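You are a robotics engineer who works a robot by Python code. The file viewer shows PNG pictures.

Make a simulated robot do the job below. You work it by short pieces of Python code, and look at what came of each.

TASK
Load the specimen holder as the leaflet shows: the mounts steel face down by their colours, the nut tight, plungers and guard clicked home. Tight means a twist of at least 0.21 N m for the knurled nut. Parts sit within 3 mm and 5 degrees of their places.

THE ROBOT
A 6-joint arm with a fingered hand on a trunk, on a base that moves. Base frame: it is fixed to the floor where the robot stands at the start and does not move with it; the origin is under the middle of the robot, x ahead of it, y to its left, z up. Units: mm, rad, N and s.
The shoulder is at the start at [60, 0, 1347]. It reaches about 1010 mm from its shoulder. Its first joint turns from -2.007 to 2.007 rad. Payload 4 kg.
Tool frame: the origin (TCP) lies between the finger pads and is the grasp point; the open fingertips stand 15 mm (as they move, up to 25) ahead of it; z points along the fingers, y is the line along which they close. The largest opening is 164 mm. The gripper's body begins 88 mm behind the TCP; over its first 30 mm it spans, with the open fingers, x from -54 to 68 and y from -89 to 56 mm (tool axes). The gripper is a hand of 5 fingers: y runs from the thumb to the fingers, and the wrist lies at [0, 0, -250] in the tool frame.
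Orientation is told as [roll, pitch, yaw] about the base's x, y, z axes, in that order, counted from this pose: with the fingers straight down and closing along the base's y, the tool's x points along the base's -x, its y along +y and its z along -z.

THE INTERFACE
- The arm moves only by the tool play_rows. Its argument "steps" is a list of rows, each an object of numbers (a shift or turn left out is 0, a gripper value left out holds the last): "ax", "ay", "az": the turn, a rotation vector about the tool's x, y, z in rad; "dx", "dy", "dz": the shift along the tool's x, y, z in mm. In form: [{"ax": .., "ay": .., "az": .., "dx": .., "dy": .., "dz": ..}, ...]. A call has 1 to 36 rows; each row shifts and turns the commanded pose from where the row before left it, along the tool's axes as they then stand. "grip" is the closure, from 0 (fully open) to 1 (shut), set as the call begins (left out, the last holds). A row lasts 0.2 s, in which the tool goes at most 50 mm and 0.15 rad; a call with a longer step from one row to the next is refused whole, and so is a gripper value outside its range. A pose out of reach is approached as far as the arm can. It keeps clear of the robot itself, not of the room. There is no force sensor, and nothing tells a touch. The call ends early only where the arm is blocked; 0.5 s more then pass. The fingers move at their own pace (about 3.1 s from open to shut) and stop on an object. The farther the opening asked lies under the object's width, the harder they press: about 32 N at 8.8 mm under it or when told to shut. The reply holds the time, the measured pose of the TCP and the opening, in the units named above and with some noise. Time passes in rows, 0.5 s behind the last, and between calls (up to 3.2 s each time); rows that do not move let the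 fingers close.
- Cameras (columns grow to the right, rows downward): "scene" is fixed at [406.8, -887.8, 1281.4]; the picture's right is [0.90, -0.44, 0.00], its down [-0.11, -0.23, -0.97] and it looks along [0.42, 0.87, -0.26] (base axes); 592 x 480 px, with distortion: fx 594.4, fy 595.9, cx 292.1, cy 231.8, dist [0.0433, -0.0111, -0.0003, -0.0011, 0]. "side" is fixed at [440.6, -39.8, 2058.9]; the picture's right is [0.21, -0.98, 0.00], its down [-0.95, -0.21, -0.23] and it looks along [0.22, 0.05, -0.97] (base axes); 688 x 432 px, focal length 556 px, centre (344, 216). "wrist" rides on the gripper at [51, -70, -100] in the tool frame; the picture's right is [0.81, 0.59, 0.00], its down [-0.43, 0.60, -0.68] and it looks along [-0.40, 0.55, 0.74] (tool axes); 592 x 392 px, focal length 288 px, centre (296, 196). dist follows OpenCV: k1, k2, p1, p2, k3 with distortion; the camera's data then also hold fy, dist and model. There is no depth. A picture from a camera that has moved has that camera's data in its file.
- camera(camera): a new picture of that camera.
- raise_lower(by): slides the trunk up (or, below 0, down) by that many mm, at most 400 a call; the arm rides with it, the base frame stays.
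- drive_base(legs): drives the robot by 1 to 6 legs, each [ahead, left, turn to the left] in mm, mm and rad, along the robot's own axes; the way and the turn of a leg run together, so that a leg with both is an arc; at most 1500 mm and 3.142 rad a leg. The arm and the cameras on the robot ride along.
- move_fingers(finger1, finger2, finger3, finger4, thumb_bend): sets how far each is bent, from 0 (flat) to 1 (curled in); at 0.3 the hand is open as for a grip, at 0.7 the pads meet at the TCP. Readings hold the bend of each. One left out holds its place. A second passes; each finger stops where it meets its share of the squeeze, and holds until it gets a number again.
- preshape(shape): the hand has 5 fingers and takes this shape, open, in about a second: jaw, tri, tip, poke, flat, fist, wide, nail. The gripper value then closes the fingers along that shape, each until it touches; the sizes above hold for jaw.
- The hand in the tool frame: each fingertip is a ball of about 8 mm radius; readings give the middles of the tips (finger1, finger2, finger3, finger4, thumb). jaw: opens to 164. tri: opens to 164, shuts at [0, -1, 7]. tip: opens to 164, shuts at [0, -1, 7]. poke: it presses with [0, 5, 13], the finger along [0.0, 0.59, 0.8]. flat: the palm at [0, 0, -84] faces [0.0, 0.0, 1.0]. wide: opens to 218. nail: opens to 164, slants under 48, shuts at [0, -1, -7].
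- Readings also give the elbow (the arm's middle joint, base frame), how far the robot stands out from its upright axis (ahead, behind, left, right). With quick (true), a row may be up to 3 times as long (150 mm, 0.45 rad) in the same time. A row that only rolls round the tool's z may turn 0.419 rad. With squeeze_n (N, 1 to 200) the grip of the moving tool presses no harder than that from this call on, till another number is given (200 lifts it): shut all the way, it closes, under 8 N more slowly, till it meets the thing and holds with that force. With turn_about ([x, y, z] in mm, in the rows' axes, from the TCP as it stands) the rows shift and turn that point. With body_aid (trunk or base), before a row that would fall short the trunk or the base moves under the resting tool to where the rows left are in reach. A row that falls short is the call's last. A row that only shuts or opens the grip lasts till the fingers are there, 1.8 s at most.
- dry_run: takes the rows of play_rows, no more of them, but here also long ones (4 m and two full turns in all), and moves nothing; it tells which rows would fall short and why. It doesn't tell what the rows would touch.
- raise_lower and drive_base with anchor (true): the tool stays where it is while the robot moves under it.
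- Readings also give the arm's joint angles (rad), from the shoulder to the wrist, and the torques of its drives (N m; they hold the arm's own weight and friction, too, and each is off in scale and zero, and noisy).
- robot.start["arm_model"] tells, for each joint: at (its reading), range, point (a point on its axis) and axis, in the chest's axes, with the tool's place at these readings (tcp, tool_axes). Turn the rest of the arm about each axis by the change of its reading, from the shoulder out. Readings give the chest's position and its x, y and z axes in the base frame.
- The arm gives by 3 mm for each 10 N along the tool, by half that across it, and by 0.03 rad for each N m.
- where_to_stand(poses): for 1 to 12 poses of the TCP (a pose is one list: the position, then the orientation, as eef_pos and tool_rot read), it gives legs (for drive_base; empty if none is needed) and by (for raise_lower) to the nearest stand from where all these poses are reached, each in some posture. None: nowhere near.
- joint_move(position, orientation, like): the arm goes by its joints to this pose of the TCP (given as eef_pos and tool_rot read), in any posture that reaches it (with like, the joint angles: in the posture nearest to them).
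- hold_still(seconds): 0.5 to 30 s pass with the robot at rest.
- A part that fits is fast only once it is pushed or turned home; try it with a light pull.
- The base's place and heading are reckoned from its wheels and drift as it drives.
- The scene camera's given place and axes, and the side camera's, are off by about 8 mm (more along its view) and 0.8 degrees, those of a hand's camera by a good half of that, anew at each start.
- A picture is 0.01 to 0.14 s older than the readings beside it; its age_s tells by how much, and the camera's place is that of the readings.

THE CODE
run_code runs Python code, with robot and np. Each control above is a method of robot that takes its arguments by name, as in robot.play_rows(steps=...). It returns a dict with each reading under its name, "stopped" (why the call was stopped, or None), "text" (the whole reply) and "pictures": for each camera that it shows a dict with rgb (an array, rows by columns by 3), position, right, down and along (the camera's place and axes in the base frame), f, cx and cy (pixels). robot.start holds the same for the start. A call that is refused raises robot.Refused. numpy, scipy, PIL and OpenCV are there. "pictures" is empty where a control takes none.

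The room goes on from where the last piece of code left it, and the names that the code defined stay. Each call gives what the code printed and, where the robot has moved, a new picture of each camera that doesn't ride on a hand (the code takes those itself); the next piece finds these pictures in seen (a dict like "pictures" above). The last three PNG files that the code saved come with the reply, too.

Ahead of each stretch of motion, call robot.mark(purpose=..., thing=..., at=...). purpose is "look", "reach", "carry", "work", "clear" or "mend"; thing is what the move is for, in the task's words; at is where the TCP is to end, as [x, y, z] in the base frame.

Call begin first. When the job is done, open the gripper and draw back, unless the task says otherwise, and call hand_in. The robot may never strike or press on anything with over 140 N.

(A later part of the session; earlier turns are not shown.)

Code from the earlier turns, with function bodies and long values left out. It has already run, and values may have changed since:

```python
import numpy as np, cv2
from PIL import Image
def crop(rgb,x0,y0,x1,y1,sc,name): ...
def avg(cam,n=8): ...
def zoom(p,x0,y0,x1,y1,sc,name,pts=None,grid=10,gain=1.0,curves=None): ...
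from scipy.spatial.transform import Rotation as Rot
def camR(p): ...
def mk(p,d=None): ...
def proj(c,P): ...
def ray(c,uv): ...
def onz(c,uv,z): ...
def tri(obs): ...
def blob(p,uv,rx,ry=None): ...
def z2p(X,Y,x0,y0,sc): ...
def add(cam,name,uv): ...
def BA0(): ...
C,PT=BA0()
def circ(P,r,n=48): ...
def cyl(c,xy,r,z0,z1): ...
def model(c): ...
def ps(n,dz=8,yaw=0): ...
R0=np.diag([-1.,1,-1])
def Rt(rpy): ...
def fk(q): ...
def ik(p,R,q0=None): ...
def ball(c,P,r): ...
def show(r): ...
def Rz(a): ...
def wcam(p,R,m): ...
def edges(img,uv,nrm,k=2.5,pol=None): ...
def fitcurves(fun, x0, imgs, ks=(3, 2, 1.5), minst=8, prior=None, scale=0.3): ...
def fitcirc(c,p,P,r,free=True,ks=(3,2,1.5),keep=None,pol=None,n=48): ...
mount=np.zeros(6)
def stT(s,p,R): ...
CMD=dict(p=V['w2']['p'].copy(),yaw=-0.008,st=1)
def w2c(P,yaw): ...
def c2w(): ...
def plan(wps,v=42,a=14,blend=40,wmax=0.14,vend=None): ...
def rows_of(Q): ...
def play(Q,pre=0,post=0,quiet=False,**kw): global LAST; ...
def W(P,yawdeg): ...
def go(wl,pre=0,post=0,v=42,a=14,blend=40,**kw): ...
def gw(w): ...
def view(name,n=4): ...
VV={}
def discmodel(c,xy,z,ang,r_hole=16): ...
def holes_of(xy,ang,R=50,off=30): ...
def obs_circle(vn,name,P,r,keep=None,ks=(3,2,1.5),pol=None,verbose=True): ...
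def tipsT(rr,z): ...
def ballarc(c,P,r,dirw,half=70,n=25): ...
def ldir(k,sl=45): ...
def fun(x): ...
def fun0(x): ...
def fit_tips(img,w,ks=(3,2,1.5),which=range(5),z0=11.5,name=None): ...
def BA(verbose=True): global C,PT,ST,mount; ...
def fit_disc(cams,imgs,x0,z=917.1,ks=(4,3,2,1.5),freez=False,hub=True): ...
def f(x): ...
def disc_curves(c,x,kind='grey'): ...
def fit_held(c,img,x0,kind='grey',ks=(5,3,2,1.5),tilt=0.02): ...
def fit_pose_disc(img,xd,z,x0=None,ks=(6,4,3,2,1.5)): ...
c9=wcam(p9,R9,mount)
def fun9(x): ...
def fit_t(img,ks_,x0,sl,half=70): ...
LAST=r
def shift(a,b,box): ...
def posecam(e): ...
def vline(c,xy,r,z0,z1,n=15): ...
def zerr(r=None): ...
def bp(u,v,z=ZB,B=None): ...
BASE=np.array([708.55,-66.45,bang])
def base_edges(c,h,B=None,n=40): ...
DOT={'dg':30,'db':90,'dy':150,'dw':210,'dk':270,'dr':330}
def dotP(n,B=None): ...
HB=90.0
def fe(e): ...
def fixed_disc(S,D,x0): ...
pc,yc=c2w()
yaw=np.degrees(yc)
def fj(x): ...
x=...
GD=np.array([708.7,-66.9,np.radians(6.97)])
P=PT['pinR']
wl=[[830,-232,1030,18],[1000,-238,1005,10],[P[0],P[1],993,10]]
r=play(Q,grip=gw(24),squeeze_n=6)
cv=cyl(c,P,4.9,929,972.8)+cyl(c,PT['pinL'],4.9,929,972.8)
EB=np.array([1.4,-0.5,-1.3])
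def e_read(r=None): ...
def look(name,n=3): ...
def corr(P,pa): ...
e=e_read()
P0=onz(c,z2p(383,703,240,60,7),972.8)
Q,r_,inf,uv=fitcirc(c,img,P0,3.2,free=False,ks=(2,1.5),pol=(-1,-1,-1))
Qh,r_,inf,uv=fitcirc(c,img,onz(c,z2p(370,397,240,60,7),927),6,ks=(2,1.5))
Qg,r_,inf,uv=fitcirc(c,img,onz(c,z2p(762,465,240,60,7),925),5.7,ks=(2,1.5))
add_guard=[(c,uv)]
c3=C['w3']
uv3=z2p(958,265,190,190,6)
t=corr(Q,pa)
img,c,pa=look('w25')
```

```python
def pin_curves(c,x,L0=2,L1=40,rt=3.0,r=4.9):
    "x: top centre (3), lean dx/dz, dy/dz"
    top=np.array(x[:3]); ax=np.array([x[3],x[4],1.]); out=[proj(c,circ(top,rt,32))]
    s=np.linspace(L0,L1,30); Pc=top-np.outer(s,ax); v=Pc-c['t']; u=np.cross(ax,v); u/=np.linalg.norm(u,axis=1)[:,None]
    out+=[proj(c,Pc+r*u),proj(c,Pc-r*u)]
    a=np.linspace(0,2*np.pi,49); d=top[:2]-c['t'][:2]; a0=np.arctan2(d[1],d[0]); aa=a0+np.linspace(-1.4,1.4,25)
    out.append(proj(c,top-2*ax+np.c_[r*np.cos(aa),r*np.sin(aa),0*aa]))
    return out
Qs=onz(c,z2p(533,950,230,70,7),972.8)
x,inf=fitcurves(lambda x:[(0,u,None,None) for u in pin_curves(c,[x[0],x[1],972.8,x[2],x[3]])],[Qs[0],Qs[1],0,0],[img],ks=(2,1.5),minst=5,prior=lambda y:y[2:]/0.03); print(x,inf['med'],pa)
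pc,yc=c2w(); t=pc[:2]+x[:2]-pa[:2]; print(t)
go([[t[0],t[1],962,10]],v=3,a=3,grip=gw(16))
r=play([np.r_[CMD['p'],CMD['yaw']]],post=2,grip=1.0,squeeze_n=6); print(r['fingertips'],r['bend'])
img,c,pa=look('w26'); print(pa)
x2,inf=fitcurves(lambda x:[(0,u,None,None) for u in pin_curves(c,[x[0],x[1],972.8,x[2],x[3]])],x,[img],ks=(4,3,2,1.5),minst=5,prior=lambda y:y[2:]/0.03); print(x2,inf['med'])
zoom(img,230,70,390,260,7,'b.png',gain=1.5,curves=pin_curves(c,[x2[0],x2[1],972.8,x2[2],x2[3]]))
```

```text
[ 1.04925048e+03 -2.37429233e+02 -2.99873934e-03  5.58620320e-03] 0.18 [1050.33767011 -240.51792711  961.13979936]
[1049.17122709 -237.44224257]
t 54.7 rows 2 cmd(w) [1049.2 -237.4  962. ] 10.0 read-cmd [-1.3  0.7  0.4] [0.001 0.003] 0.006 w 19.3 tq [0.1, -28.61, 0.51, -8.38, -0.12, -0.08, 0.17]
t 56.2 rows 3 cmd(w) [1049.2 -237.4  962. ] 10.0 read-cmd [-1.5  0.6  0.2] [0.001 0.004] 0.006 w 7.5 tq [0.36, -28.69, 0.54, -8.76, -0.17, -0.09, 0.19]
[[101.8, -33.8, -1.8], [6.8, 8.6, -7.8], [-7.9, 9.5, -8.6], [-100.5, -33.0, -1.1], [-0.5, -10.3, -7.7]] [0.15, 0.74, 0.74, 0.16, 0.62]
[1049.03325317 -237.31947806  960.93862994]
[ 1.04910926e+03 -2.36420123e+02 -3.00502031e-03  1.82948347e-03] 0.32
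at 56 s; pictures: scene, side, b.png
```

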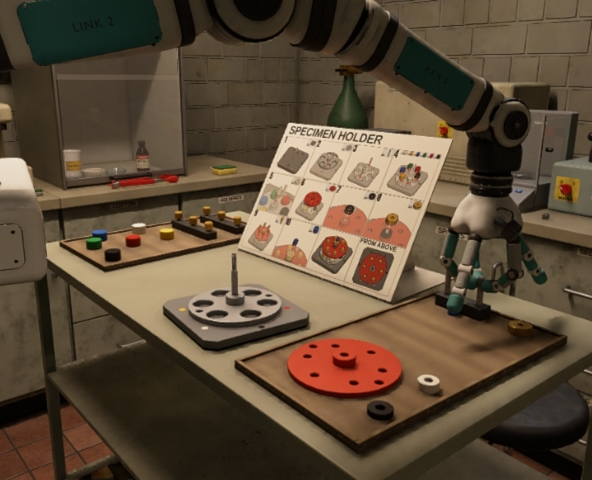

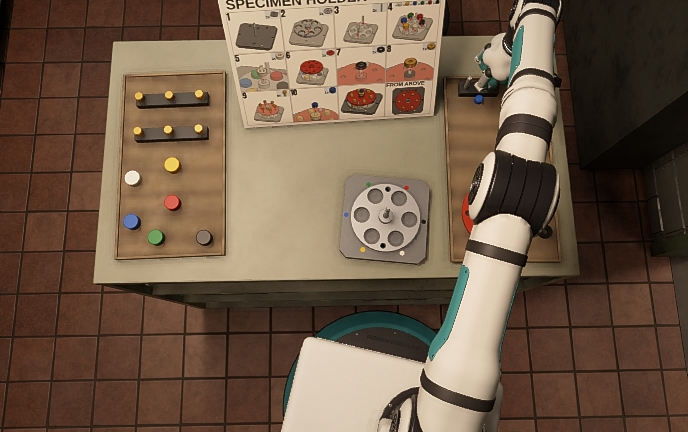

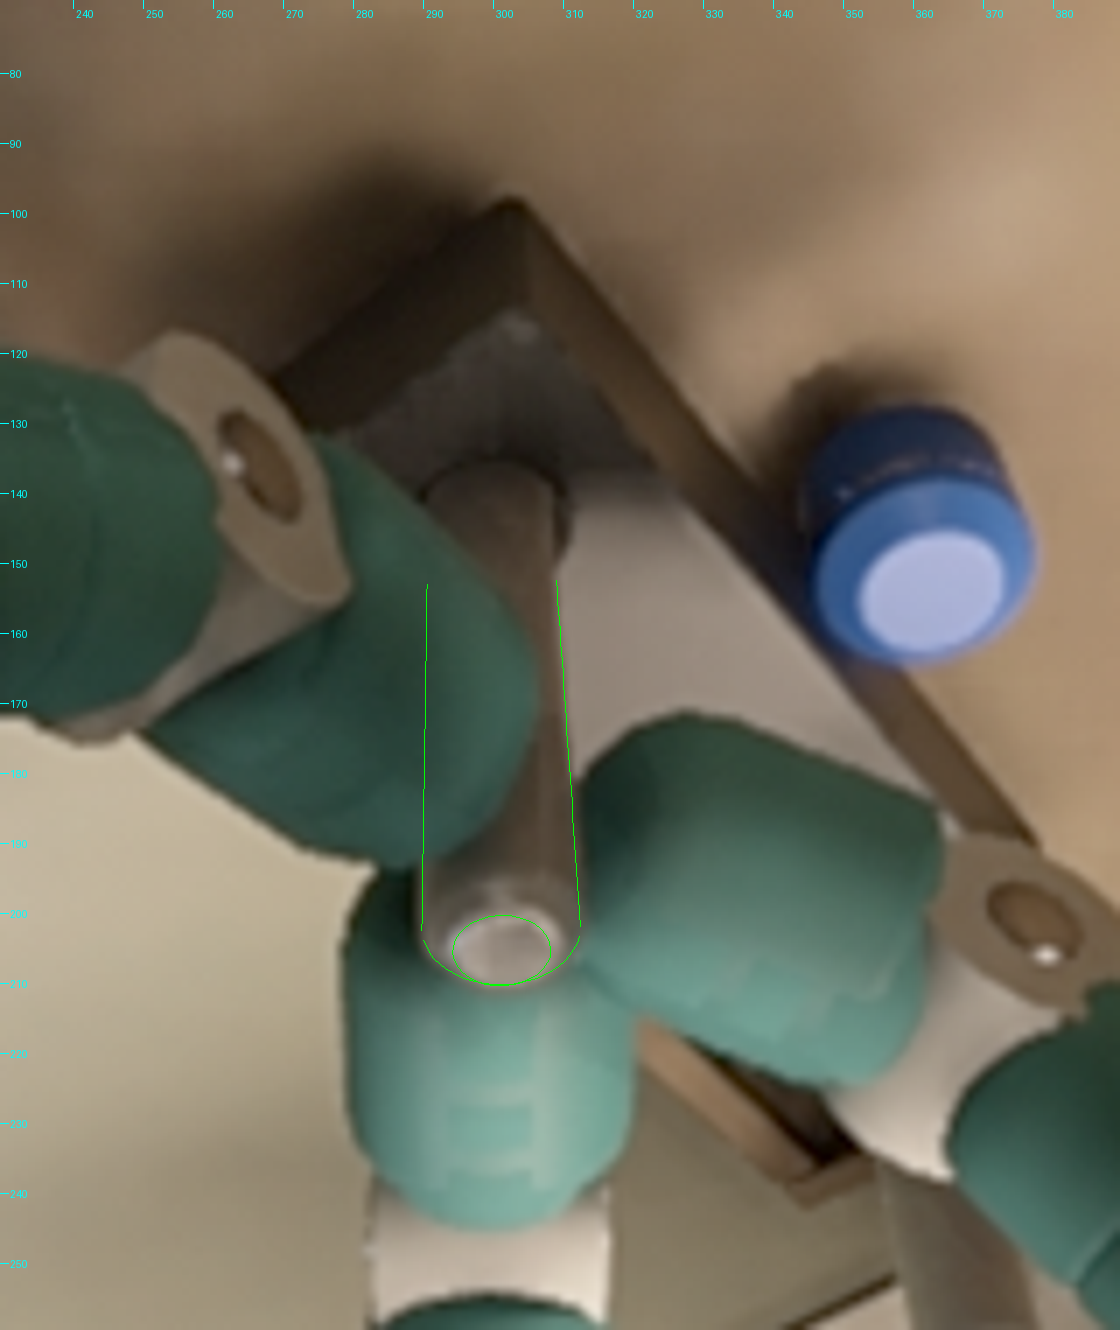

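```python
def gp(u,v=0,z=925.3,G=None):
    G=GD if G is None else G
    return bp(u,v,z,G)[0]
hn=gp(-61); print(hn,PT['hN'])
robot.mark(purpose='carry',thing='first guide pin',at=[float(hn[0]),float(hn[1]),958])
pc,yc=c2w()
go([[pc[0],pc[1],992,10]],v=10,a=6)
img,c,pa=look('w27',2); S9=avg('scene',4)
zoom(S9,440,220,520,320,10,'a.png',gain=1.5)
if LAST['grip_width']>5:
    go([[pc[0]-20,pc[1],1010,10],[830,-228,1022,0],[hn[0],hn[1]-0.5,1024,-8],[hn[0],hn[1]-0.5,992,-8]],v=44,a=10,blend=[15,70,14])
    img,c,pa=look('w28'); S10=avg('scene',6)
    zoom(img,150,0,450,260,5,'b.png',gain=1.5,curves=disc_curves(c,[*GD[:2],925.3,GD[2],0,0]))
    zoom(S10,160,220,260,335,10,'c.png',gain=1.5)
```

```text
[648.1508006  -74.30232748 925.3       ] [647.91542909 -74.31066178 915.30921413]
t 57.6 rows 5 cmd(w) [1049.2 -237.4  992. ] 10.0 read-cmd [-1.9  0.5 -1.2] [0.001 0.004] 0.006 w 7.5 tq [0.28, -27.99, 0.58, -8.91, -0.12, -0.01, 0.16]
t 61.2 rows 16 cmd(w) [648.2 -74.8 992. ] -8.0 read-cmd [-3.7 -1.3  1.6] [-0.005  0.003] 0.003 w 7.5 tq [0.12, -11.39, 0.47, -4.75, -0.04, -0.14, 0.16]
at 61 s; pictures: scene, side, a.png, b.png, c.png
```

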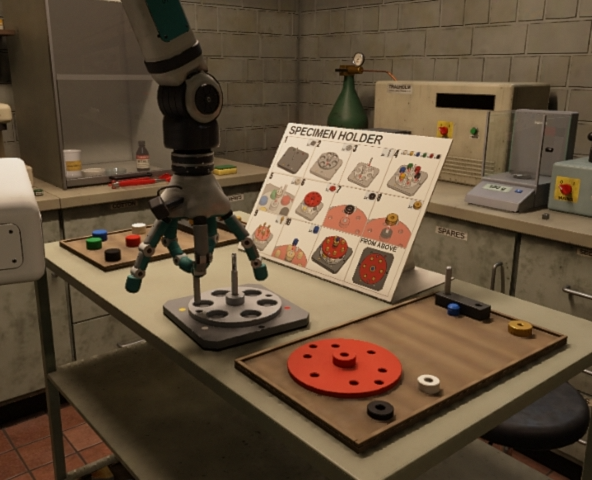

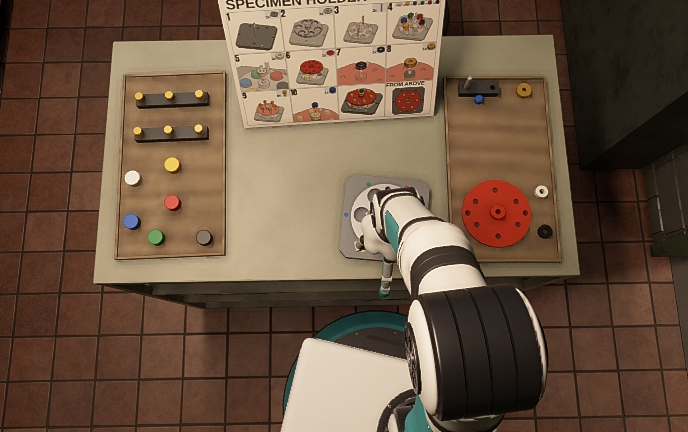

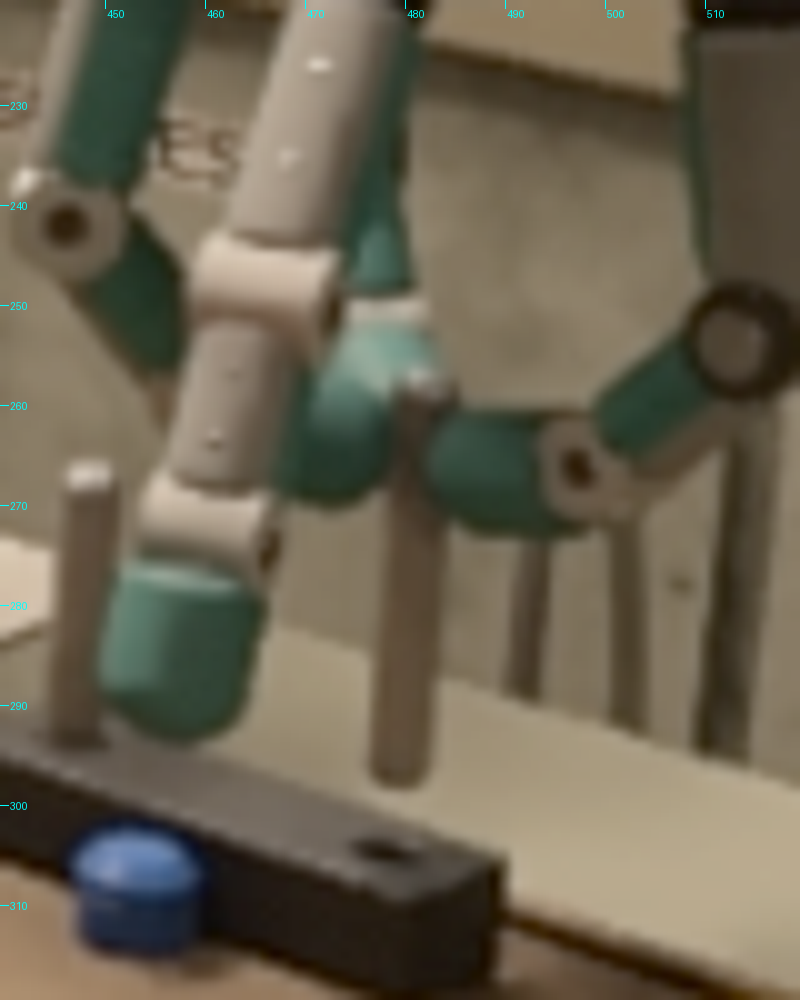

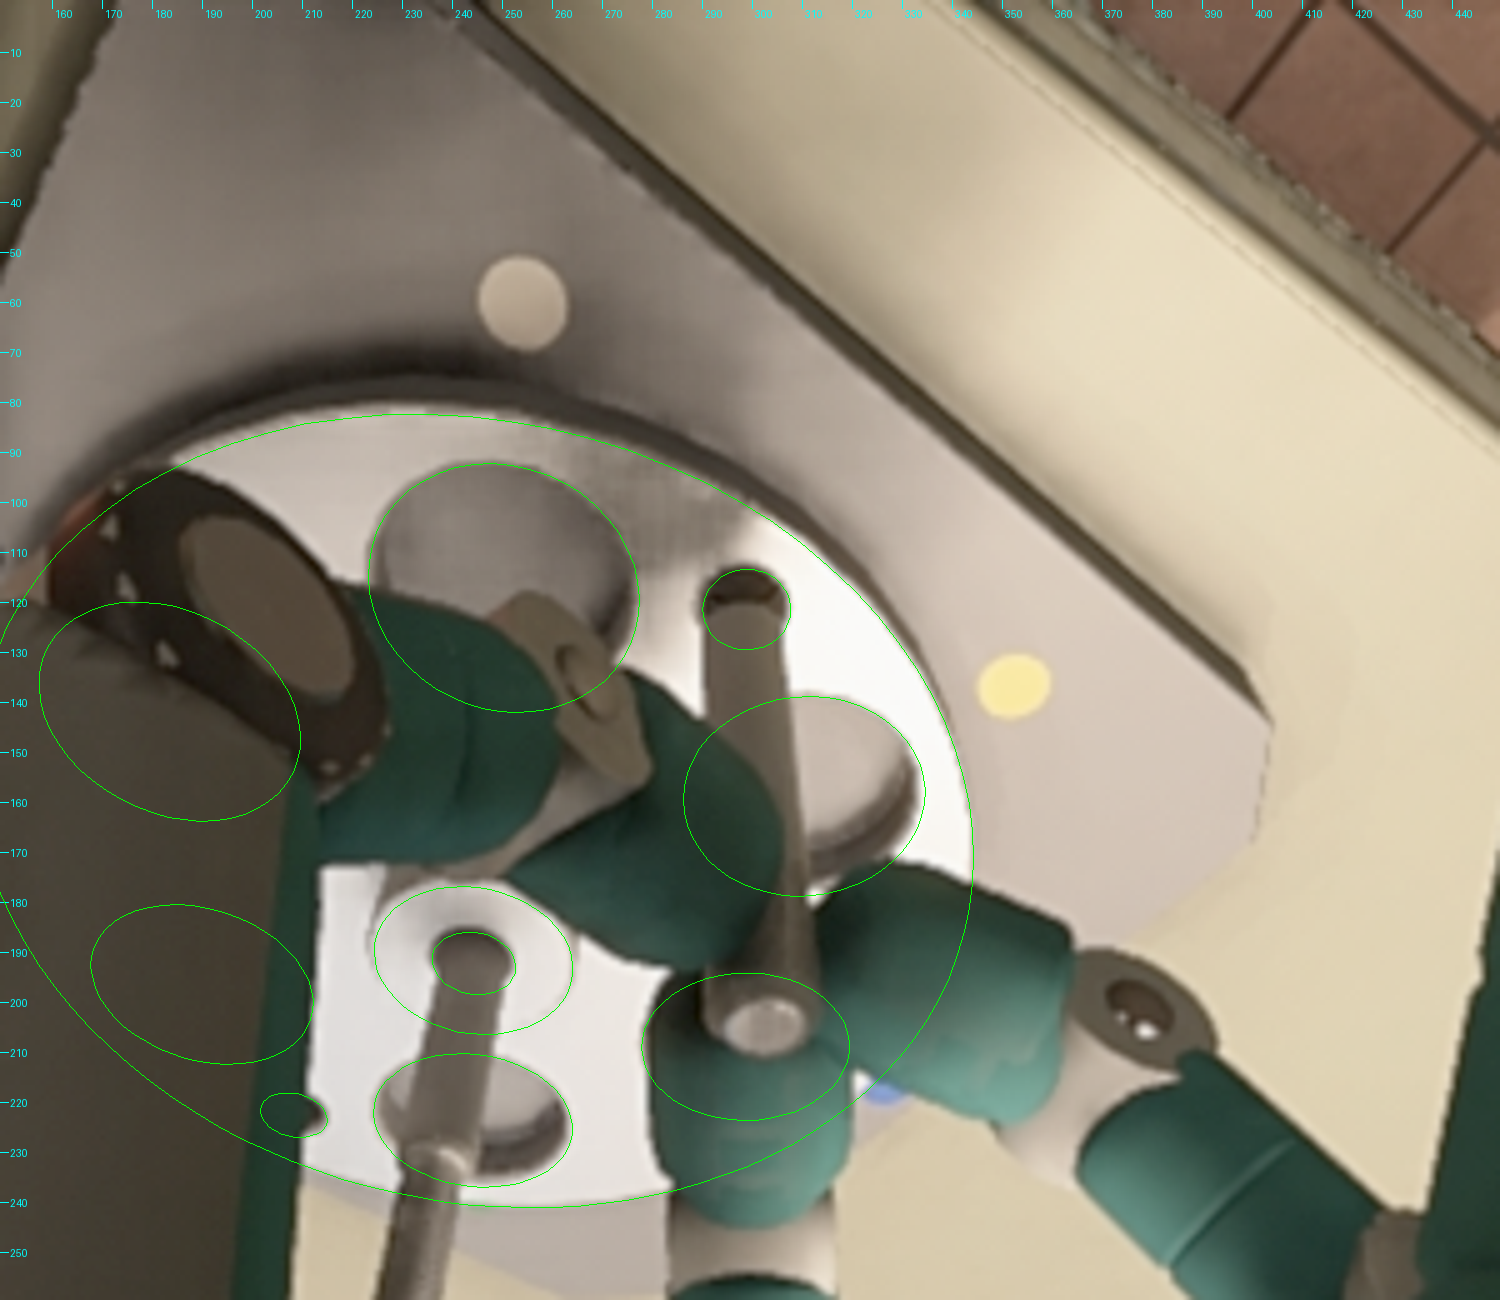

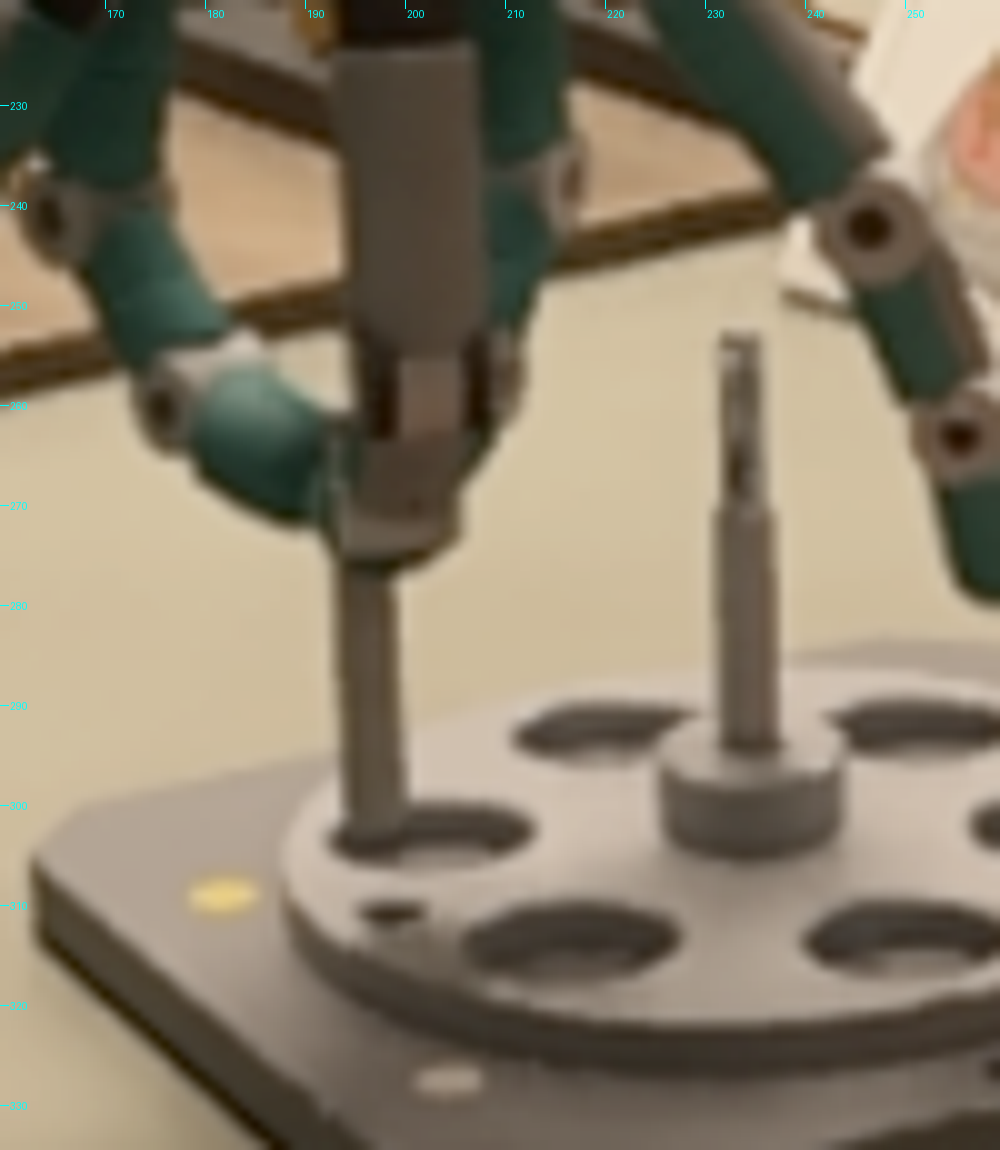

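```python
def holder_curves(c,stage):
    L=[proj(c,circ(dotP(n),5.0,64)) for n in DOT]+base_edges(c,HB,n=60)
    if stage=='grey':
        D=disc_curves(c,[*GD[:2],925.3,GD[2],0,0]); L+=D[:1]+D[3:]+D[1:2]
    return L
def holder_pose(img,e0,stage='grey',ks=(5,3,2,1.5),extra=None):
    f=lambda e:[(0,u,None,None) for u in holder_curves(posecam(e),stage)+(extra(posecam(e)) if extra else [])]
    e,inf=fitcurves(f,e0,[img],ks=ks,minst=6,prior=lambda y:(y-e0)/[2,2,1.5,.002,.002,.006])
    print('pose e',e[:3].round(2),e[3:].round(4),'read',e0[:3].round(1),inf['med']); return e,posecam(e),c2w()[0]+e[:3]
def arc_far(c,P,r,far=True,n=25,half=1.45):
    d=P[:2]-c['t'][:2]; a0=np.arctan2(d[1],d[0])+(0 if far else np.pi); aa=a0+np.linspace(-half,half,n)
    return proj(c,P+np.c_[r*np.cos(aa),r*np.sin(aa),0*aa])
def rod_sides(c,A,B,r,n=30):
    Pc=A+np.outer(np.linspace(0,1,n),B-A); u=np.cross(B-A,Pc-c['t']); u/=np.linalg.norm(u,axis=1)[:,None]
    return [proj(c,Pc+r*u),proj(c,Pc-r*u)]
def fit_pin(c,img,S,pa,L=65.5,free=False):
    def f(x):
        T=np.array(x[:3]); ax=np.array([x[3],x[4],1.]); Bm=T-ax*x[5]
        out=[(0,proj(c,circ(T,3.2,32)),None,None),(0,arc_far(c,T-2*ax,4.9),None,None),(0,arc_far(c,Bm+2*ax,4.9,False),None,None)]
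        out+=[(0,u,None,None) for u in rod_sides(c,Bm+2*ax,T-2*ax,4.9,40)]
        out+=[(1,u,None,None) for u in rod_sides(C['scene'],Bm+3*ax,T-25*ax,4.9,30)]+[(1,arc_far(C['scene'],Bm,3.5,False,9,1.0),None,None)]
        return out
    x0=np.array([pa[0],pa[1]+0.5,pa[2]+11.8,0,0,L])
    x,inf=fitcurves(f,x0,[img,S],ks=(4,3,2,1.5),minst=5,prior=lambda y:np.r_[y[3:5]/0.05,(y[5]-L)/(5 if free else 0.2),(y[2]-x0[2])/1.5])
    Bm=x[:3]-np.array([x[3],x[4],1])*x[5]; print('pin top rel',(x[:3]-pa).round(2),'lean',x[3:5].round(3),'L',x[5].round(1),'bottom',Bm.round(2),inf['med']); return x,Bm,f(x)
e,c,pa=holder_pose(img,e_read())
x,Bm,F=fit_pin(c,img,S10,pa,free=True); print(hn)
zoom(img,220,70,380,240,7,'b.png',gain=1.5,curves=holder_curves(c,'grey')+[l[1] for l in F if l[0]==0])
zoom(S10,175,255,225,325,14,'c.png',gain=1.5,curves=[l[1] for l in F if l[0]==1]+holder_curves(C['scene'],'grey'))
```

```text
pose e [-2.74 -1.34  1.58] [-0.0027  0.002  -0.0008] read [-2.3 -1.8  0.3] 0.25
pin top rel [-0.02  1.2  11.78] lean [0.026 0.065] L 69.7 bottom [643.59 -79.48 935.64] 0.3
[648.1508006  -74.30232748 925.3       ]
at 61 s; pictures: b.png, c.png
```

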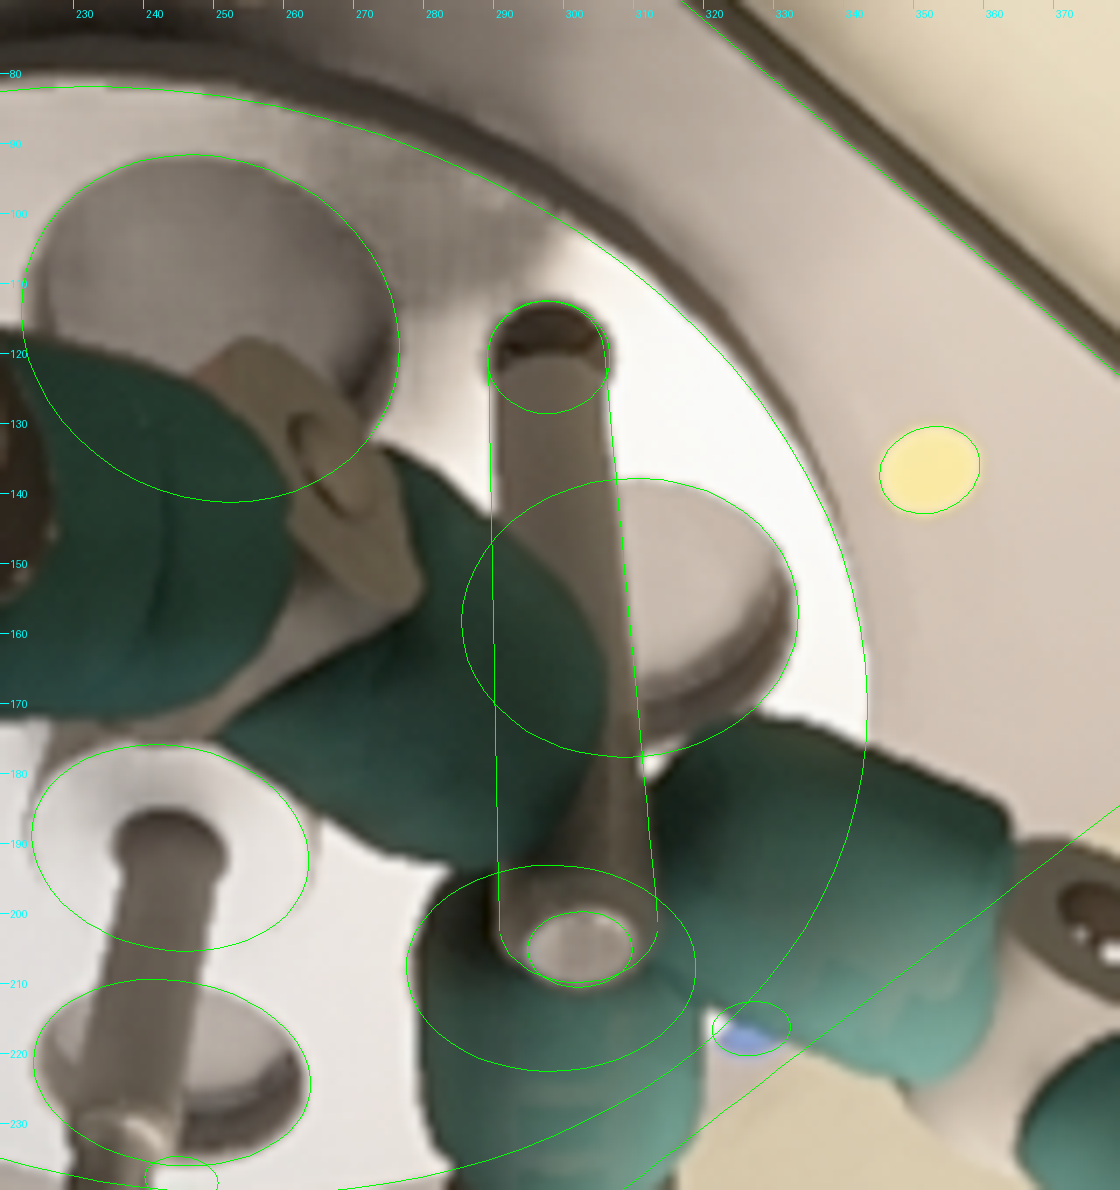

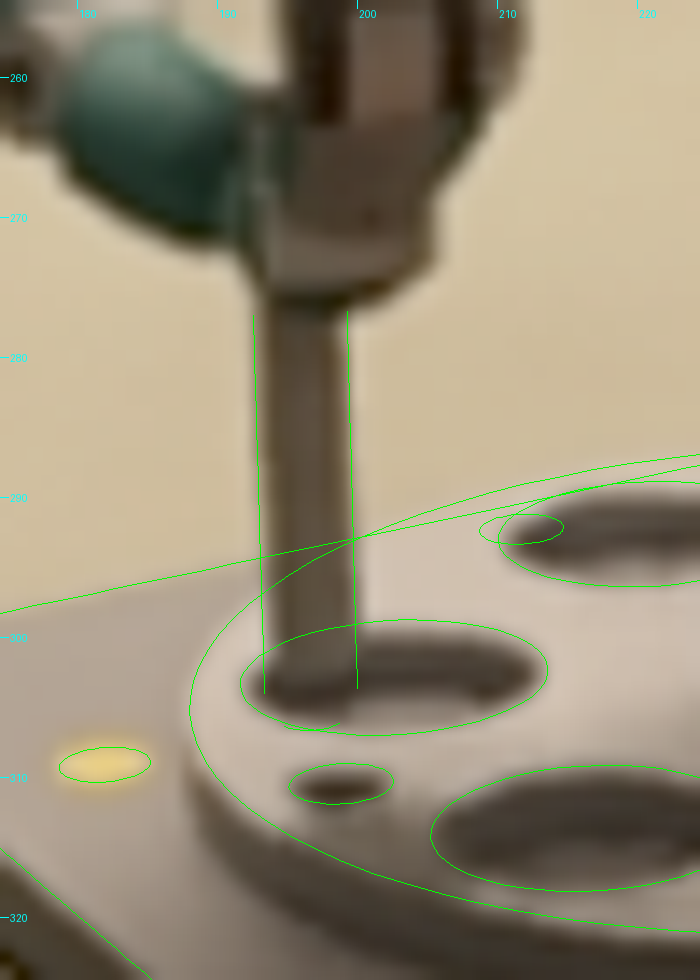

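```python
v=VV['w27']; c27=wcam(v['w'][0]+v['e'][:3],Rot.from_rotvec(v['e'][3:]).as_matrix()@Rz(v['w'][1])@R0,mount); pa27=v['w'][0]+v['e'][:3]
T=pa27+[0,0.9,11.8]
def pin_draw(c,T,ax,L):
    Bm=T-ax*L; return [proj(c,circ(T,3.2,32)),arc_far(c,Bm+2*ax,4.9,False),proj(c,circ(Bm,3.0))]+rod_sides(c,Bm+2*ax,T-2*ax,4.9,40)
zoom(v['img'],260,95,340,220,7,'t1.png',gain=1.8,curves=pin_draw(c27,T,np.array([0,0,1.]),64))
zoom(img,260,95,340,220,7,'t2.png',gain=1.8,curves=pin_draw(c,pa+Rz(np.radians(-18))@[0,0.9,11.8],np.array([0,0,1.]),64))
zoom(S9,460,245,500,307,14.11,'t3.png',gain=1.5,curves=pin_draw(C['scene'],T,np.array([0,0,1.]),64))
A=[np.array(Image.open(n)) for n in('t1.png','t2.png','t3.png')]; h=min(a.shape[0] for a in A); Image.fromarray(np.hstack([a[:h] for a in A])).save('a.png')
zoom(S10,175,255,225,325,14,'c.png',gain=1.5,curves=pin_draw(C['scene'],pa+Rz(np.radians(-18))@[0,0.9,11.8],np.array([0,0,1.]),64))
```

```text
at 61 s; pictures: t3.png, a.png, c.png
```

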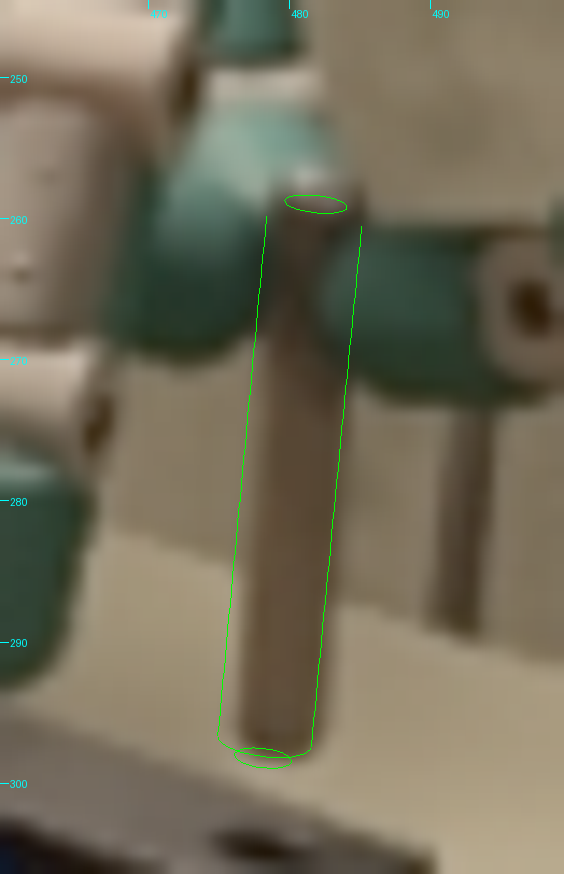

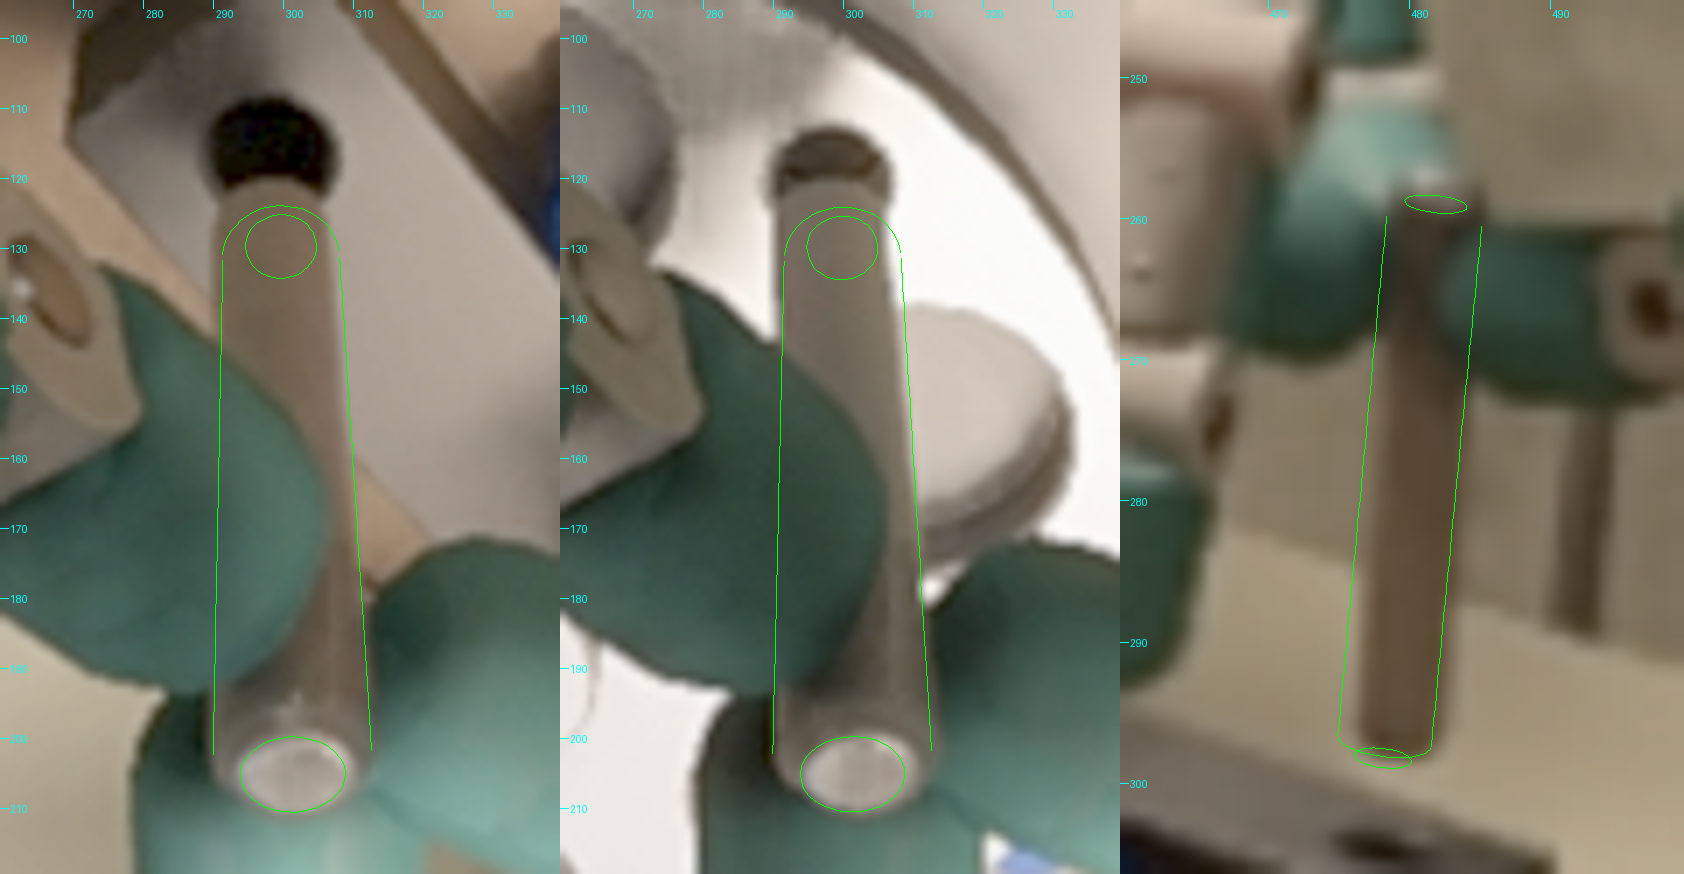

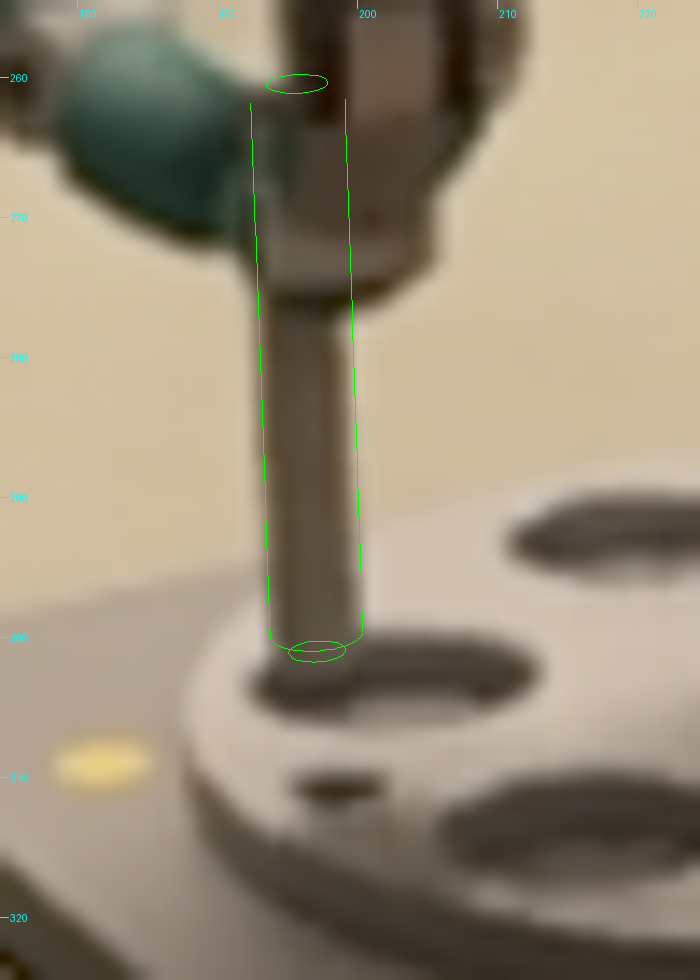

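```python
def fit_pin(c,img,S,pa,apex,L=65.0,free=False,top=None):
    def f(x):
        T=np.array(x[:3]); ax=np.array([x[3],x[4],1.]); Bm=T-ax*x[5]
        out=[(0,proj(c,circ(T,3.2,32)),None,None),(0,arc_far(c,T-2*ax,4.9),None,None),(0,arc_far(c,Bm+1.5*ax,4.8,False,25,0.9),None,None)]
        out+=[(0,u,None,None) for u in rod_sides(c,Bm+4*ax,T-2*ax,4.8,40)]
        if S is not None: out+=[(1,u,None,None) for u in rod_sides(C['scene'],Bm+3*ax,T-25*ax,4.8,30)]+[(1,arc_far(C['scene'],Bm,3.3,False,9,1.0),None,None)]
        return out
    T=onz(c,top,pa[2]+11.8) if top is not None else pa+[0,0.8,11.8]
    b=onz(c,apex,T[2]-L+1.5); d=b[:2]-c['t'][:2]; b[:2]+=4.8*d/np.linalg.norm(d); ln=(T[:2]-b[:2])/(L-1.5)
    x0=np.r_[T,ln,L]
    x,inf=fitcurves(f,x0,[img]+([S] if S is not None else []),ks=(2,1.5),minst=5,prior=lambda y:np.r_[y[3:5]/0.2,(y[5]-L)/(2 if free else 0.1),(y[2]-x0[2])/(1 if free else 0.2)])
    Bm=x[:3]-np.array([x[3],x[4],1])*x[5]; print('pin top rel',(x[:3]-pa).round(2),'lean',x[3:5].round(3),'L',x[5].round(1),'bottom',Bm.round(2),'rel',(Bm-pa).round(2),inf['med']); return x,Bm,f(x)
x,Bm,F=fit_pin(c,img,S10,pa,(297.7,120.5),free=True)
x,Bm,F=fit_pin(c,img,S10,pa,(297.7,120.5)); print(hn)
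Qh,r_,inf,uv=fitcirc(c,img,hn,5.6,free=False,ks=(2,1.5)); print(Qh)
zoom(img,260,95,340,220,8,'b.png',gain=1.8,curves=[l[1] for l in F if l[0]==0])
```

```text
pin top rel [-1.45 -0.26 13.75] lean [-0.016  0.017] L 66.7 bottom [645.03 -77.55 940.65] rel [ -0.37  -1.4  -52.93] 0.15
pin top rel [-0.73  0.61 12.61] lean [-0.002  0.035] L 65.0 bottom [644.81 -77.79 941.19] rel [ -0.6   -1.64 -52.39] 0.15
[648.1508006  -74.30232748 925.3       ]
[647.86839076 -74.19724005 925.3       ]
at 61 s; pictures: b.png
```

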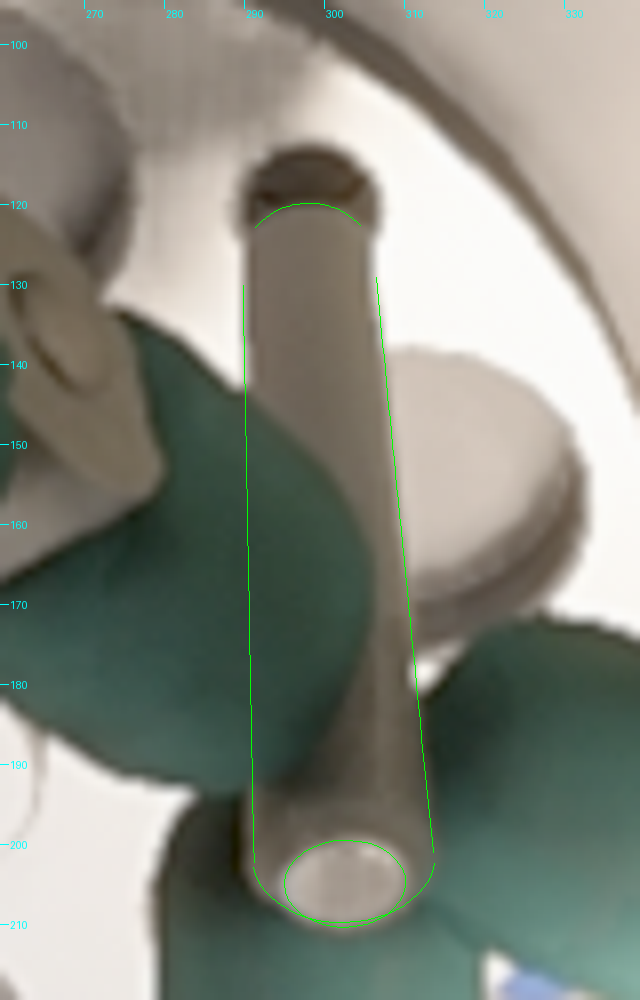

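```python
hn=np.array([647.95,-74.25,925.3]); prel=np.array([-0.5,-1.5,-52.6])
go([[649.7,-72.4,987,-8],[649.7,-72.4,980.3,-8]],v=5,a=3,blend=3)
img,c,pa=look('w29'); S10=avg('scene',4)
e,c,pa=holder_pose(img,e_read()); print('bottom-hole',(pa+prel-hn).round(2))
zoom(img,250,85,350,220,8,'b.png',gain=1.8,curves=holder_curves(c,'grey')+[arc_far(c,pa+prel+[0,0,1.5],4.8,False)])
zoom(S10,175,265,225,325,14,'c.png',gain=1.5)
```

```text
t 62.3 rows 4 cmd(w) [649.7 -72.4 980.3] -8.0 read-cmd [-3.3  0.   1. ] [-0.005  0.003] 0.005 w 7.5 tq [-0.03, -12.02, 0.57, -4.46, -0.19, -0.16, 0.23]
pose e [-2.02 -0.85  0.66] [-0.0013  0.0017 -0.0002] read [-1.9 -0.5 -0.3] 0.26
bottom-hole [-0.77 -0.5   3.06]
at 62 s; pictures: scene, side, b.png, c.png
```

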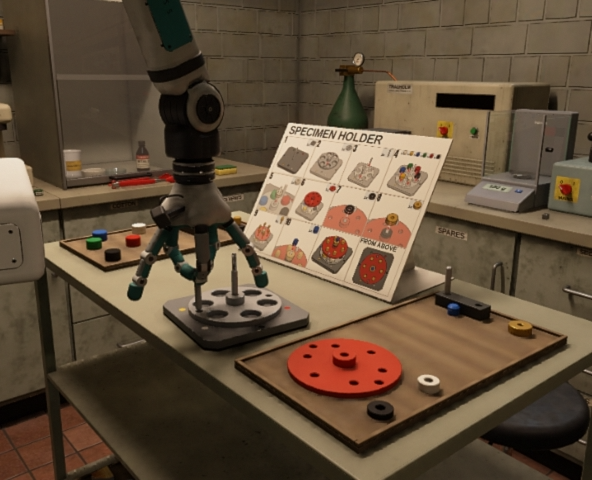

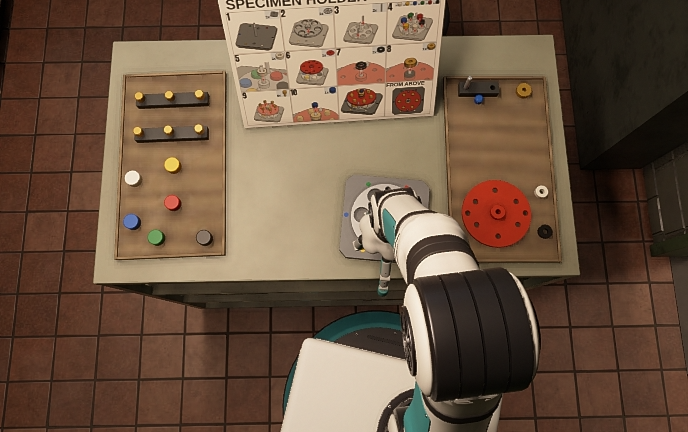

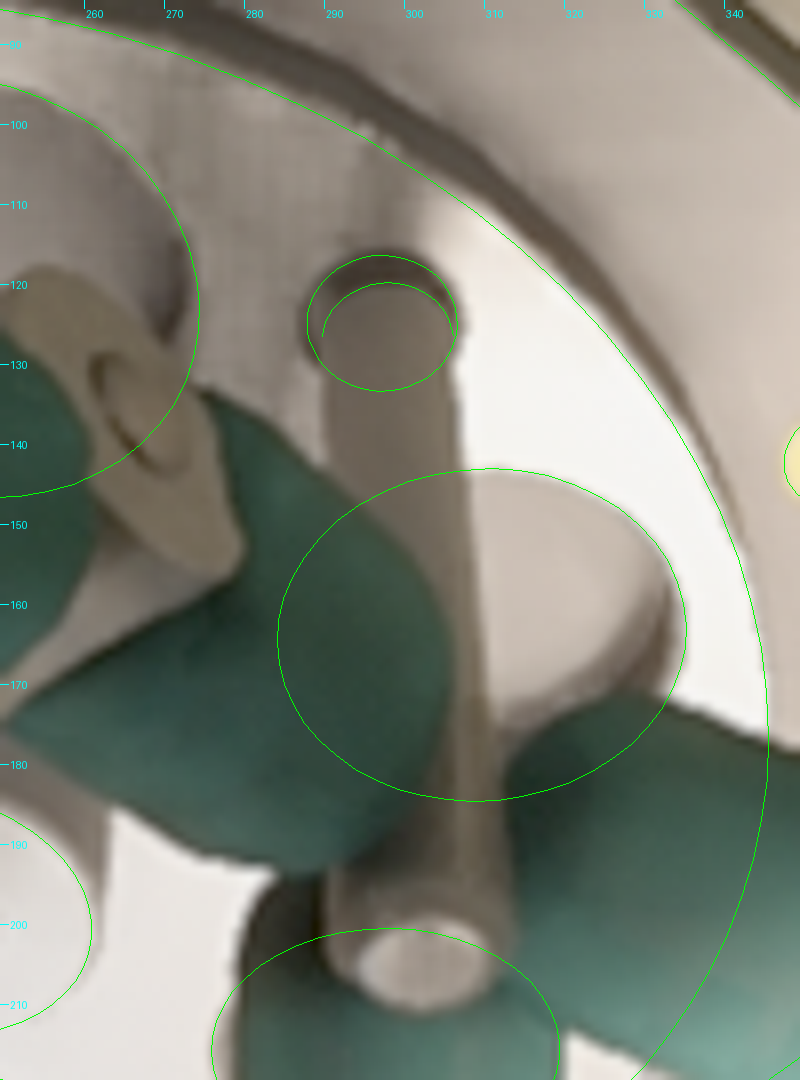

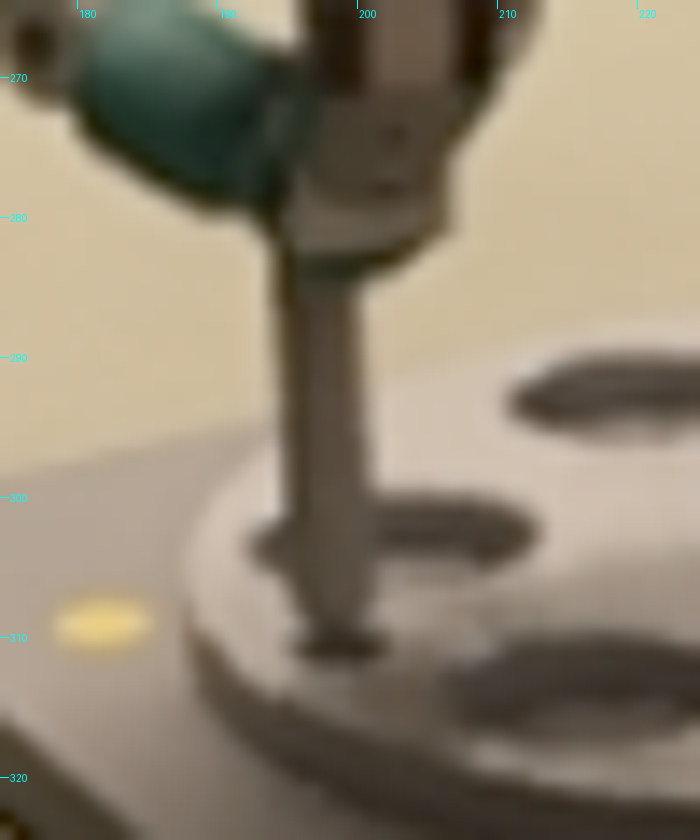

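```python
robot.mark(purpose='work',thing='first guide pin',at=[648.6,-74.4,956])
go([[650.4,-71.95,979.5,-8],[650.4,-72.1,972,-8],[650.5,-73.5,964,-8],[650.5,-73.6,956,-8]],v=5,a=3,blend=[0.5,2,2])
img,c,pa=look('w30'); S10=avg('scene',4); print(LAST['fingertips'])
e,c,pa=holder_pose(img,e_read())
zoom(img,220,100,380,260,7,'b.png',gain=1.8,curves=holder_curves(c,'grey')+[proj(c,circ(pa+[-0.7,0.6,12.6],3.2))])
zoom(S10,160,255,250,335,12,'c.png',gain=1.5)
```

```text
t 64.0 rows 7 cmd(w) [650.5 -73.6 956. ] -8.0 read-cmd [-2. -1.  2.] [-0.006  0.004] 0.003 w 7.5 tq [-0.11, -13.15, 0.52, -3.93, -0.23, -0.12, 0.23]
[[90.9, -30.0, 5.1], [6.8, 8.6, -7.8], [-6.8, 8.4, -8.0], [-88.8, -28.6, 5.5], [-0.5, -10.3, -7.7]]
pose e [-1.04 -1.03  0.78] [-0.002   0.0026 -0.0008] read [-0.6 -1.5  0.7] 0.29
at 64 s; pictures: scene, side, b.png, c.png
```

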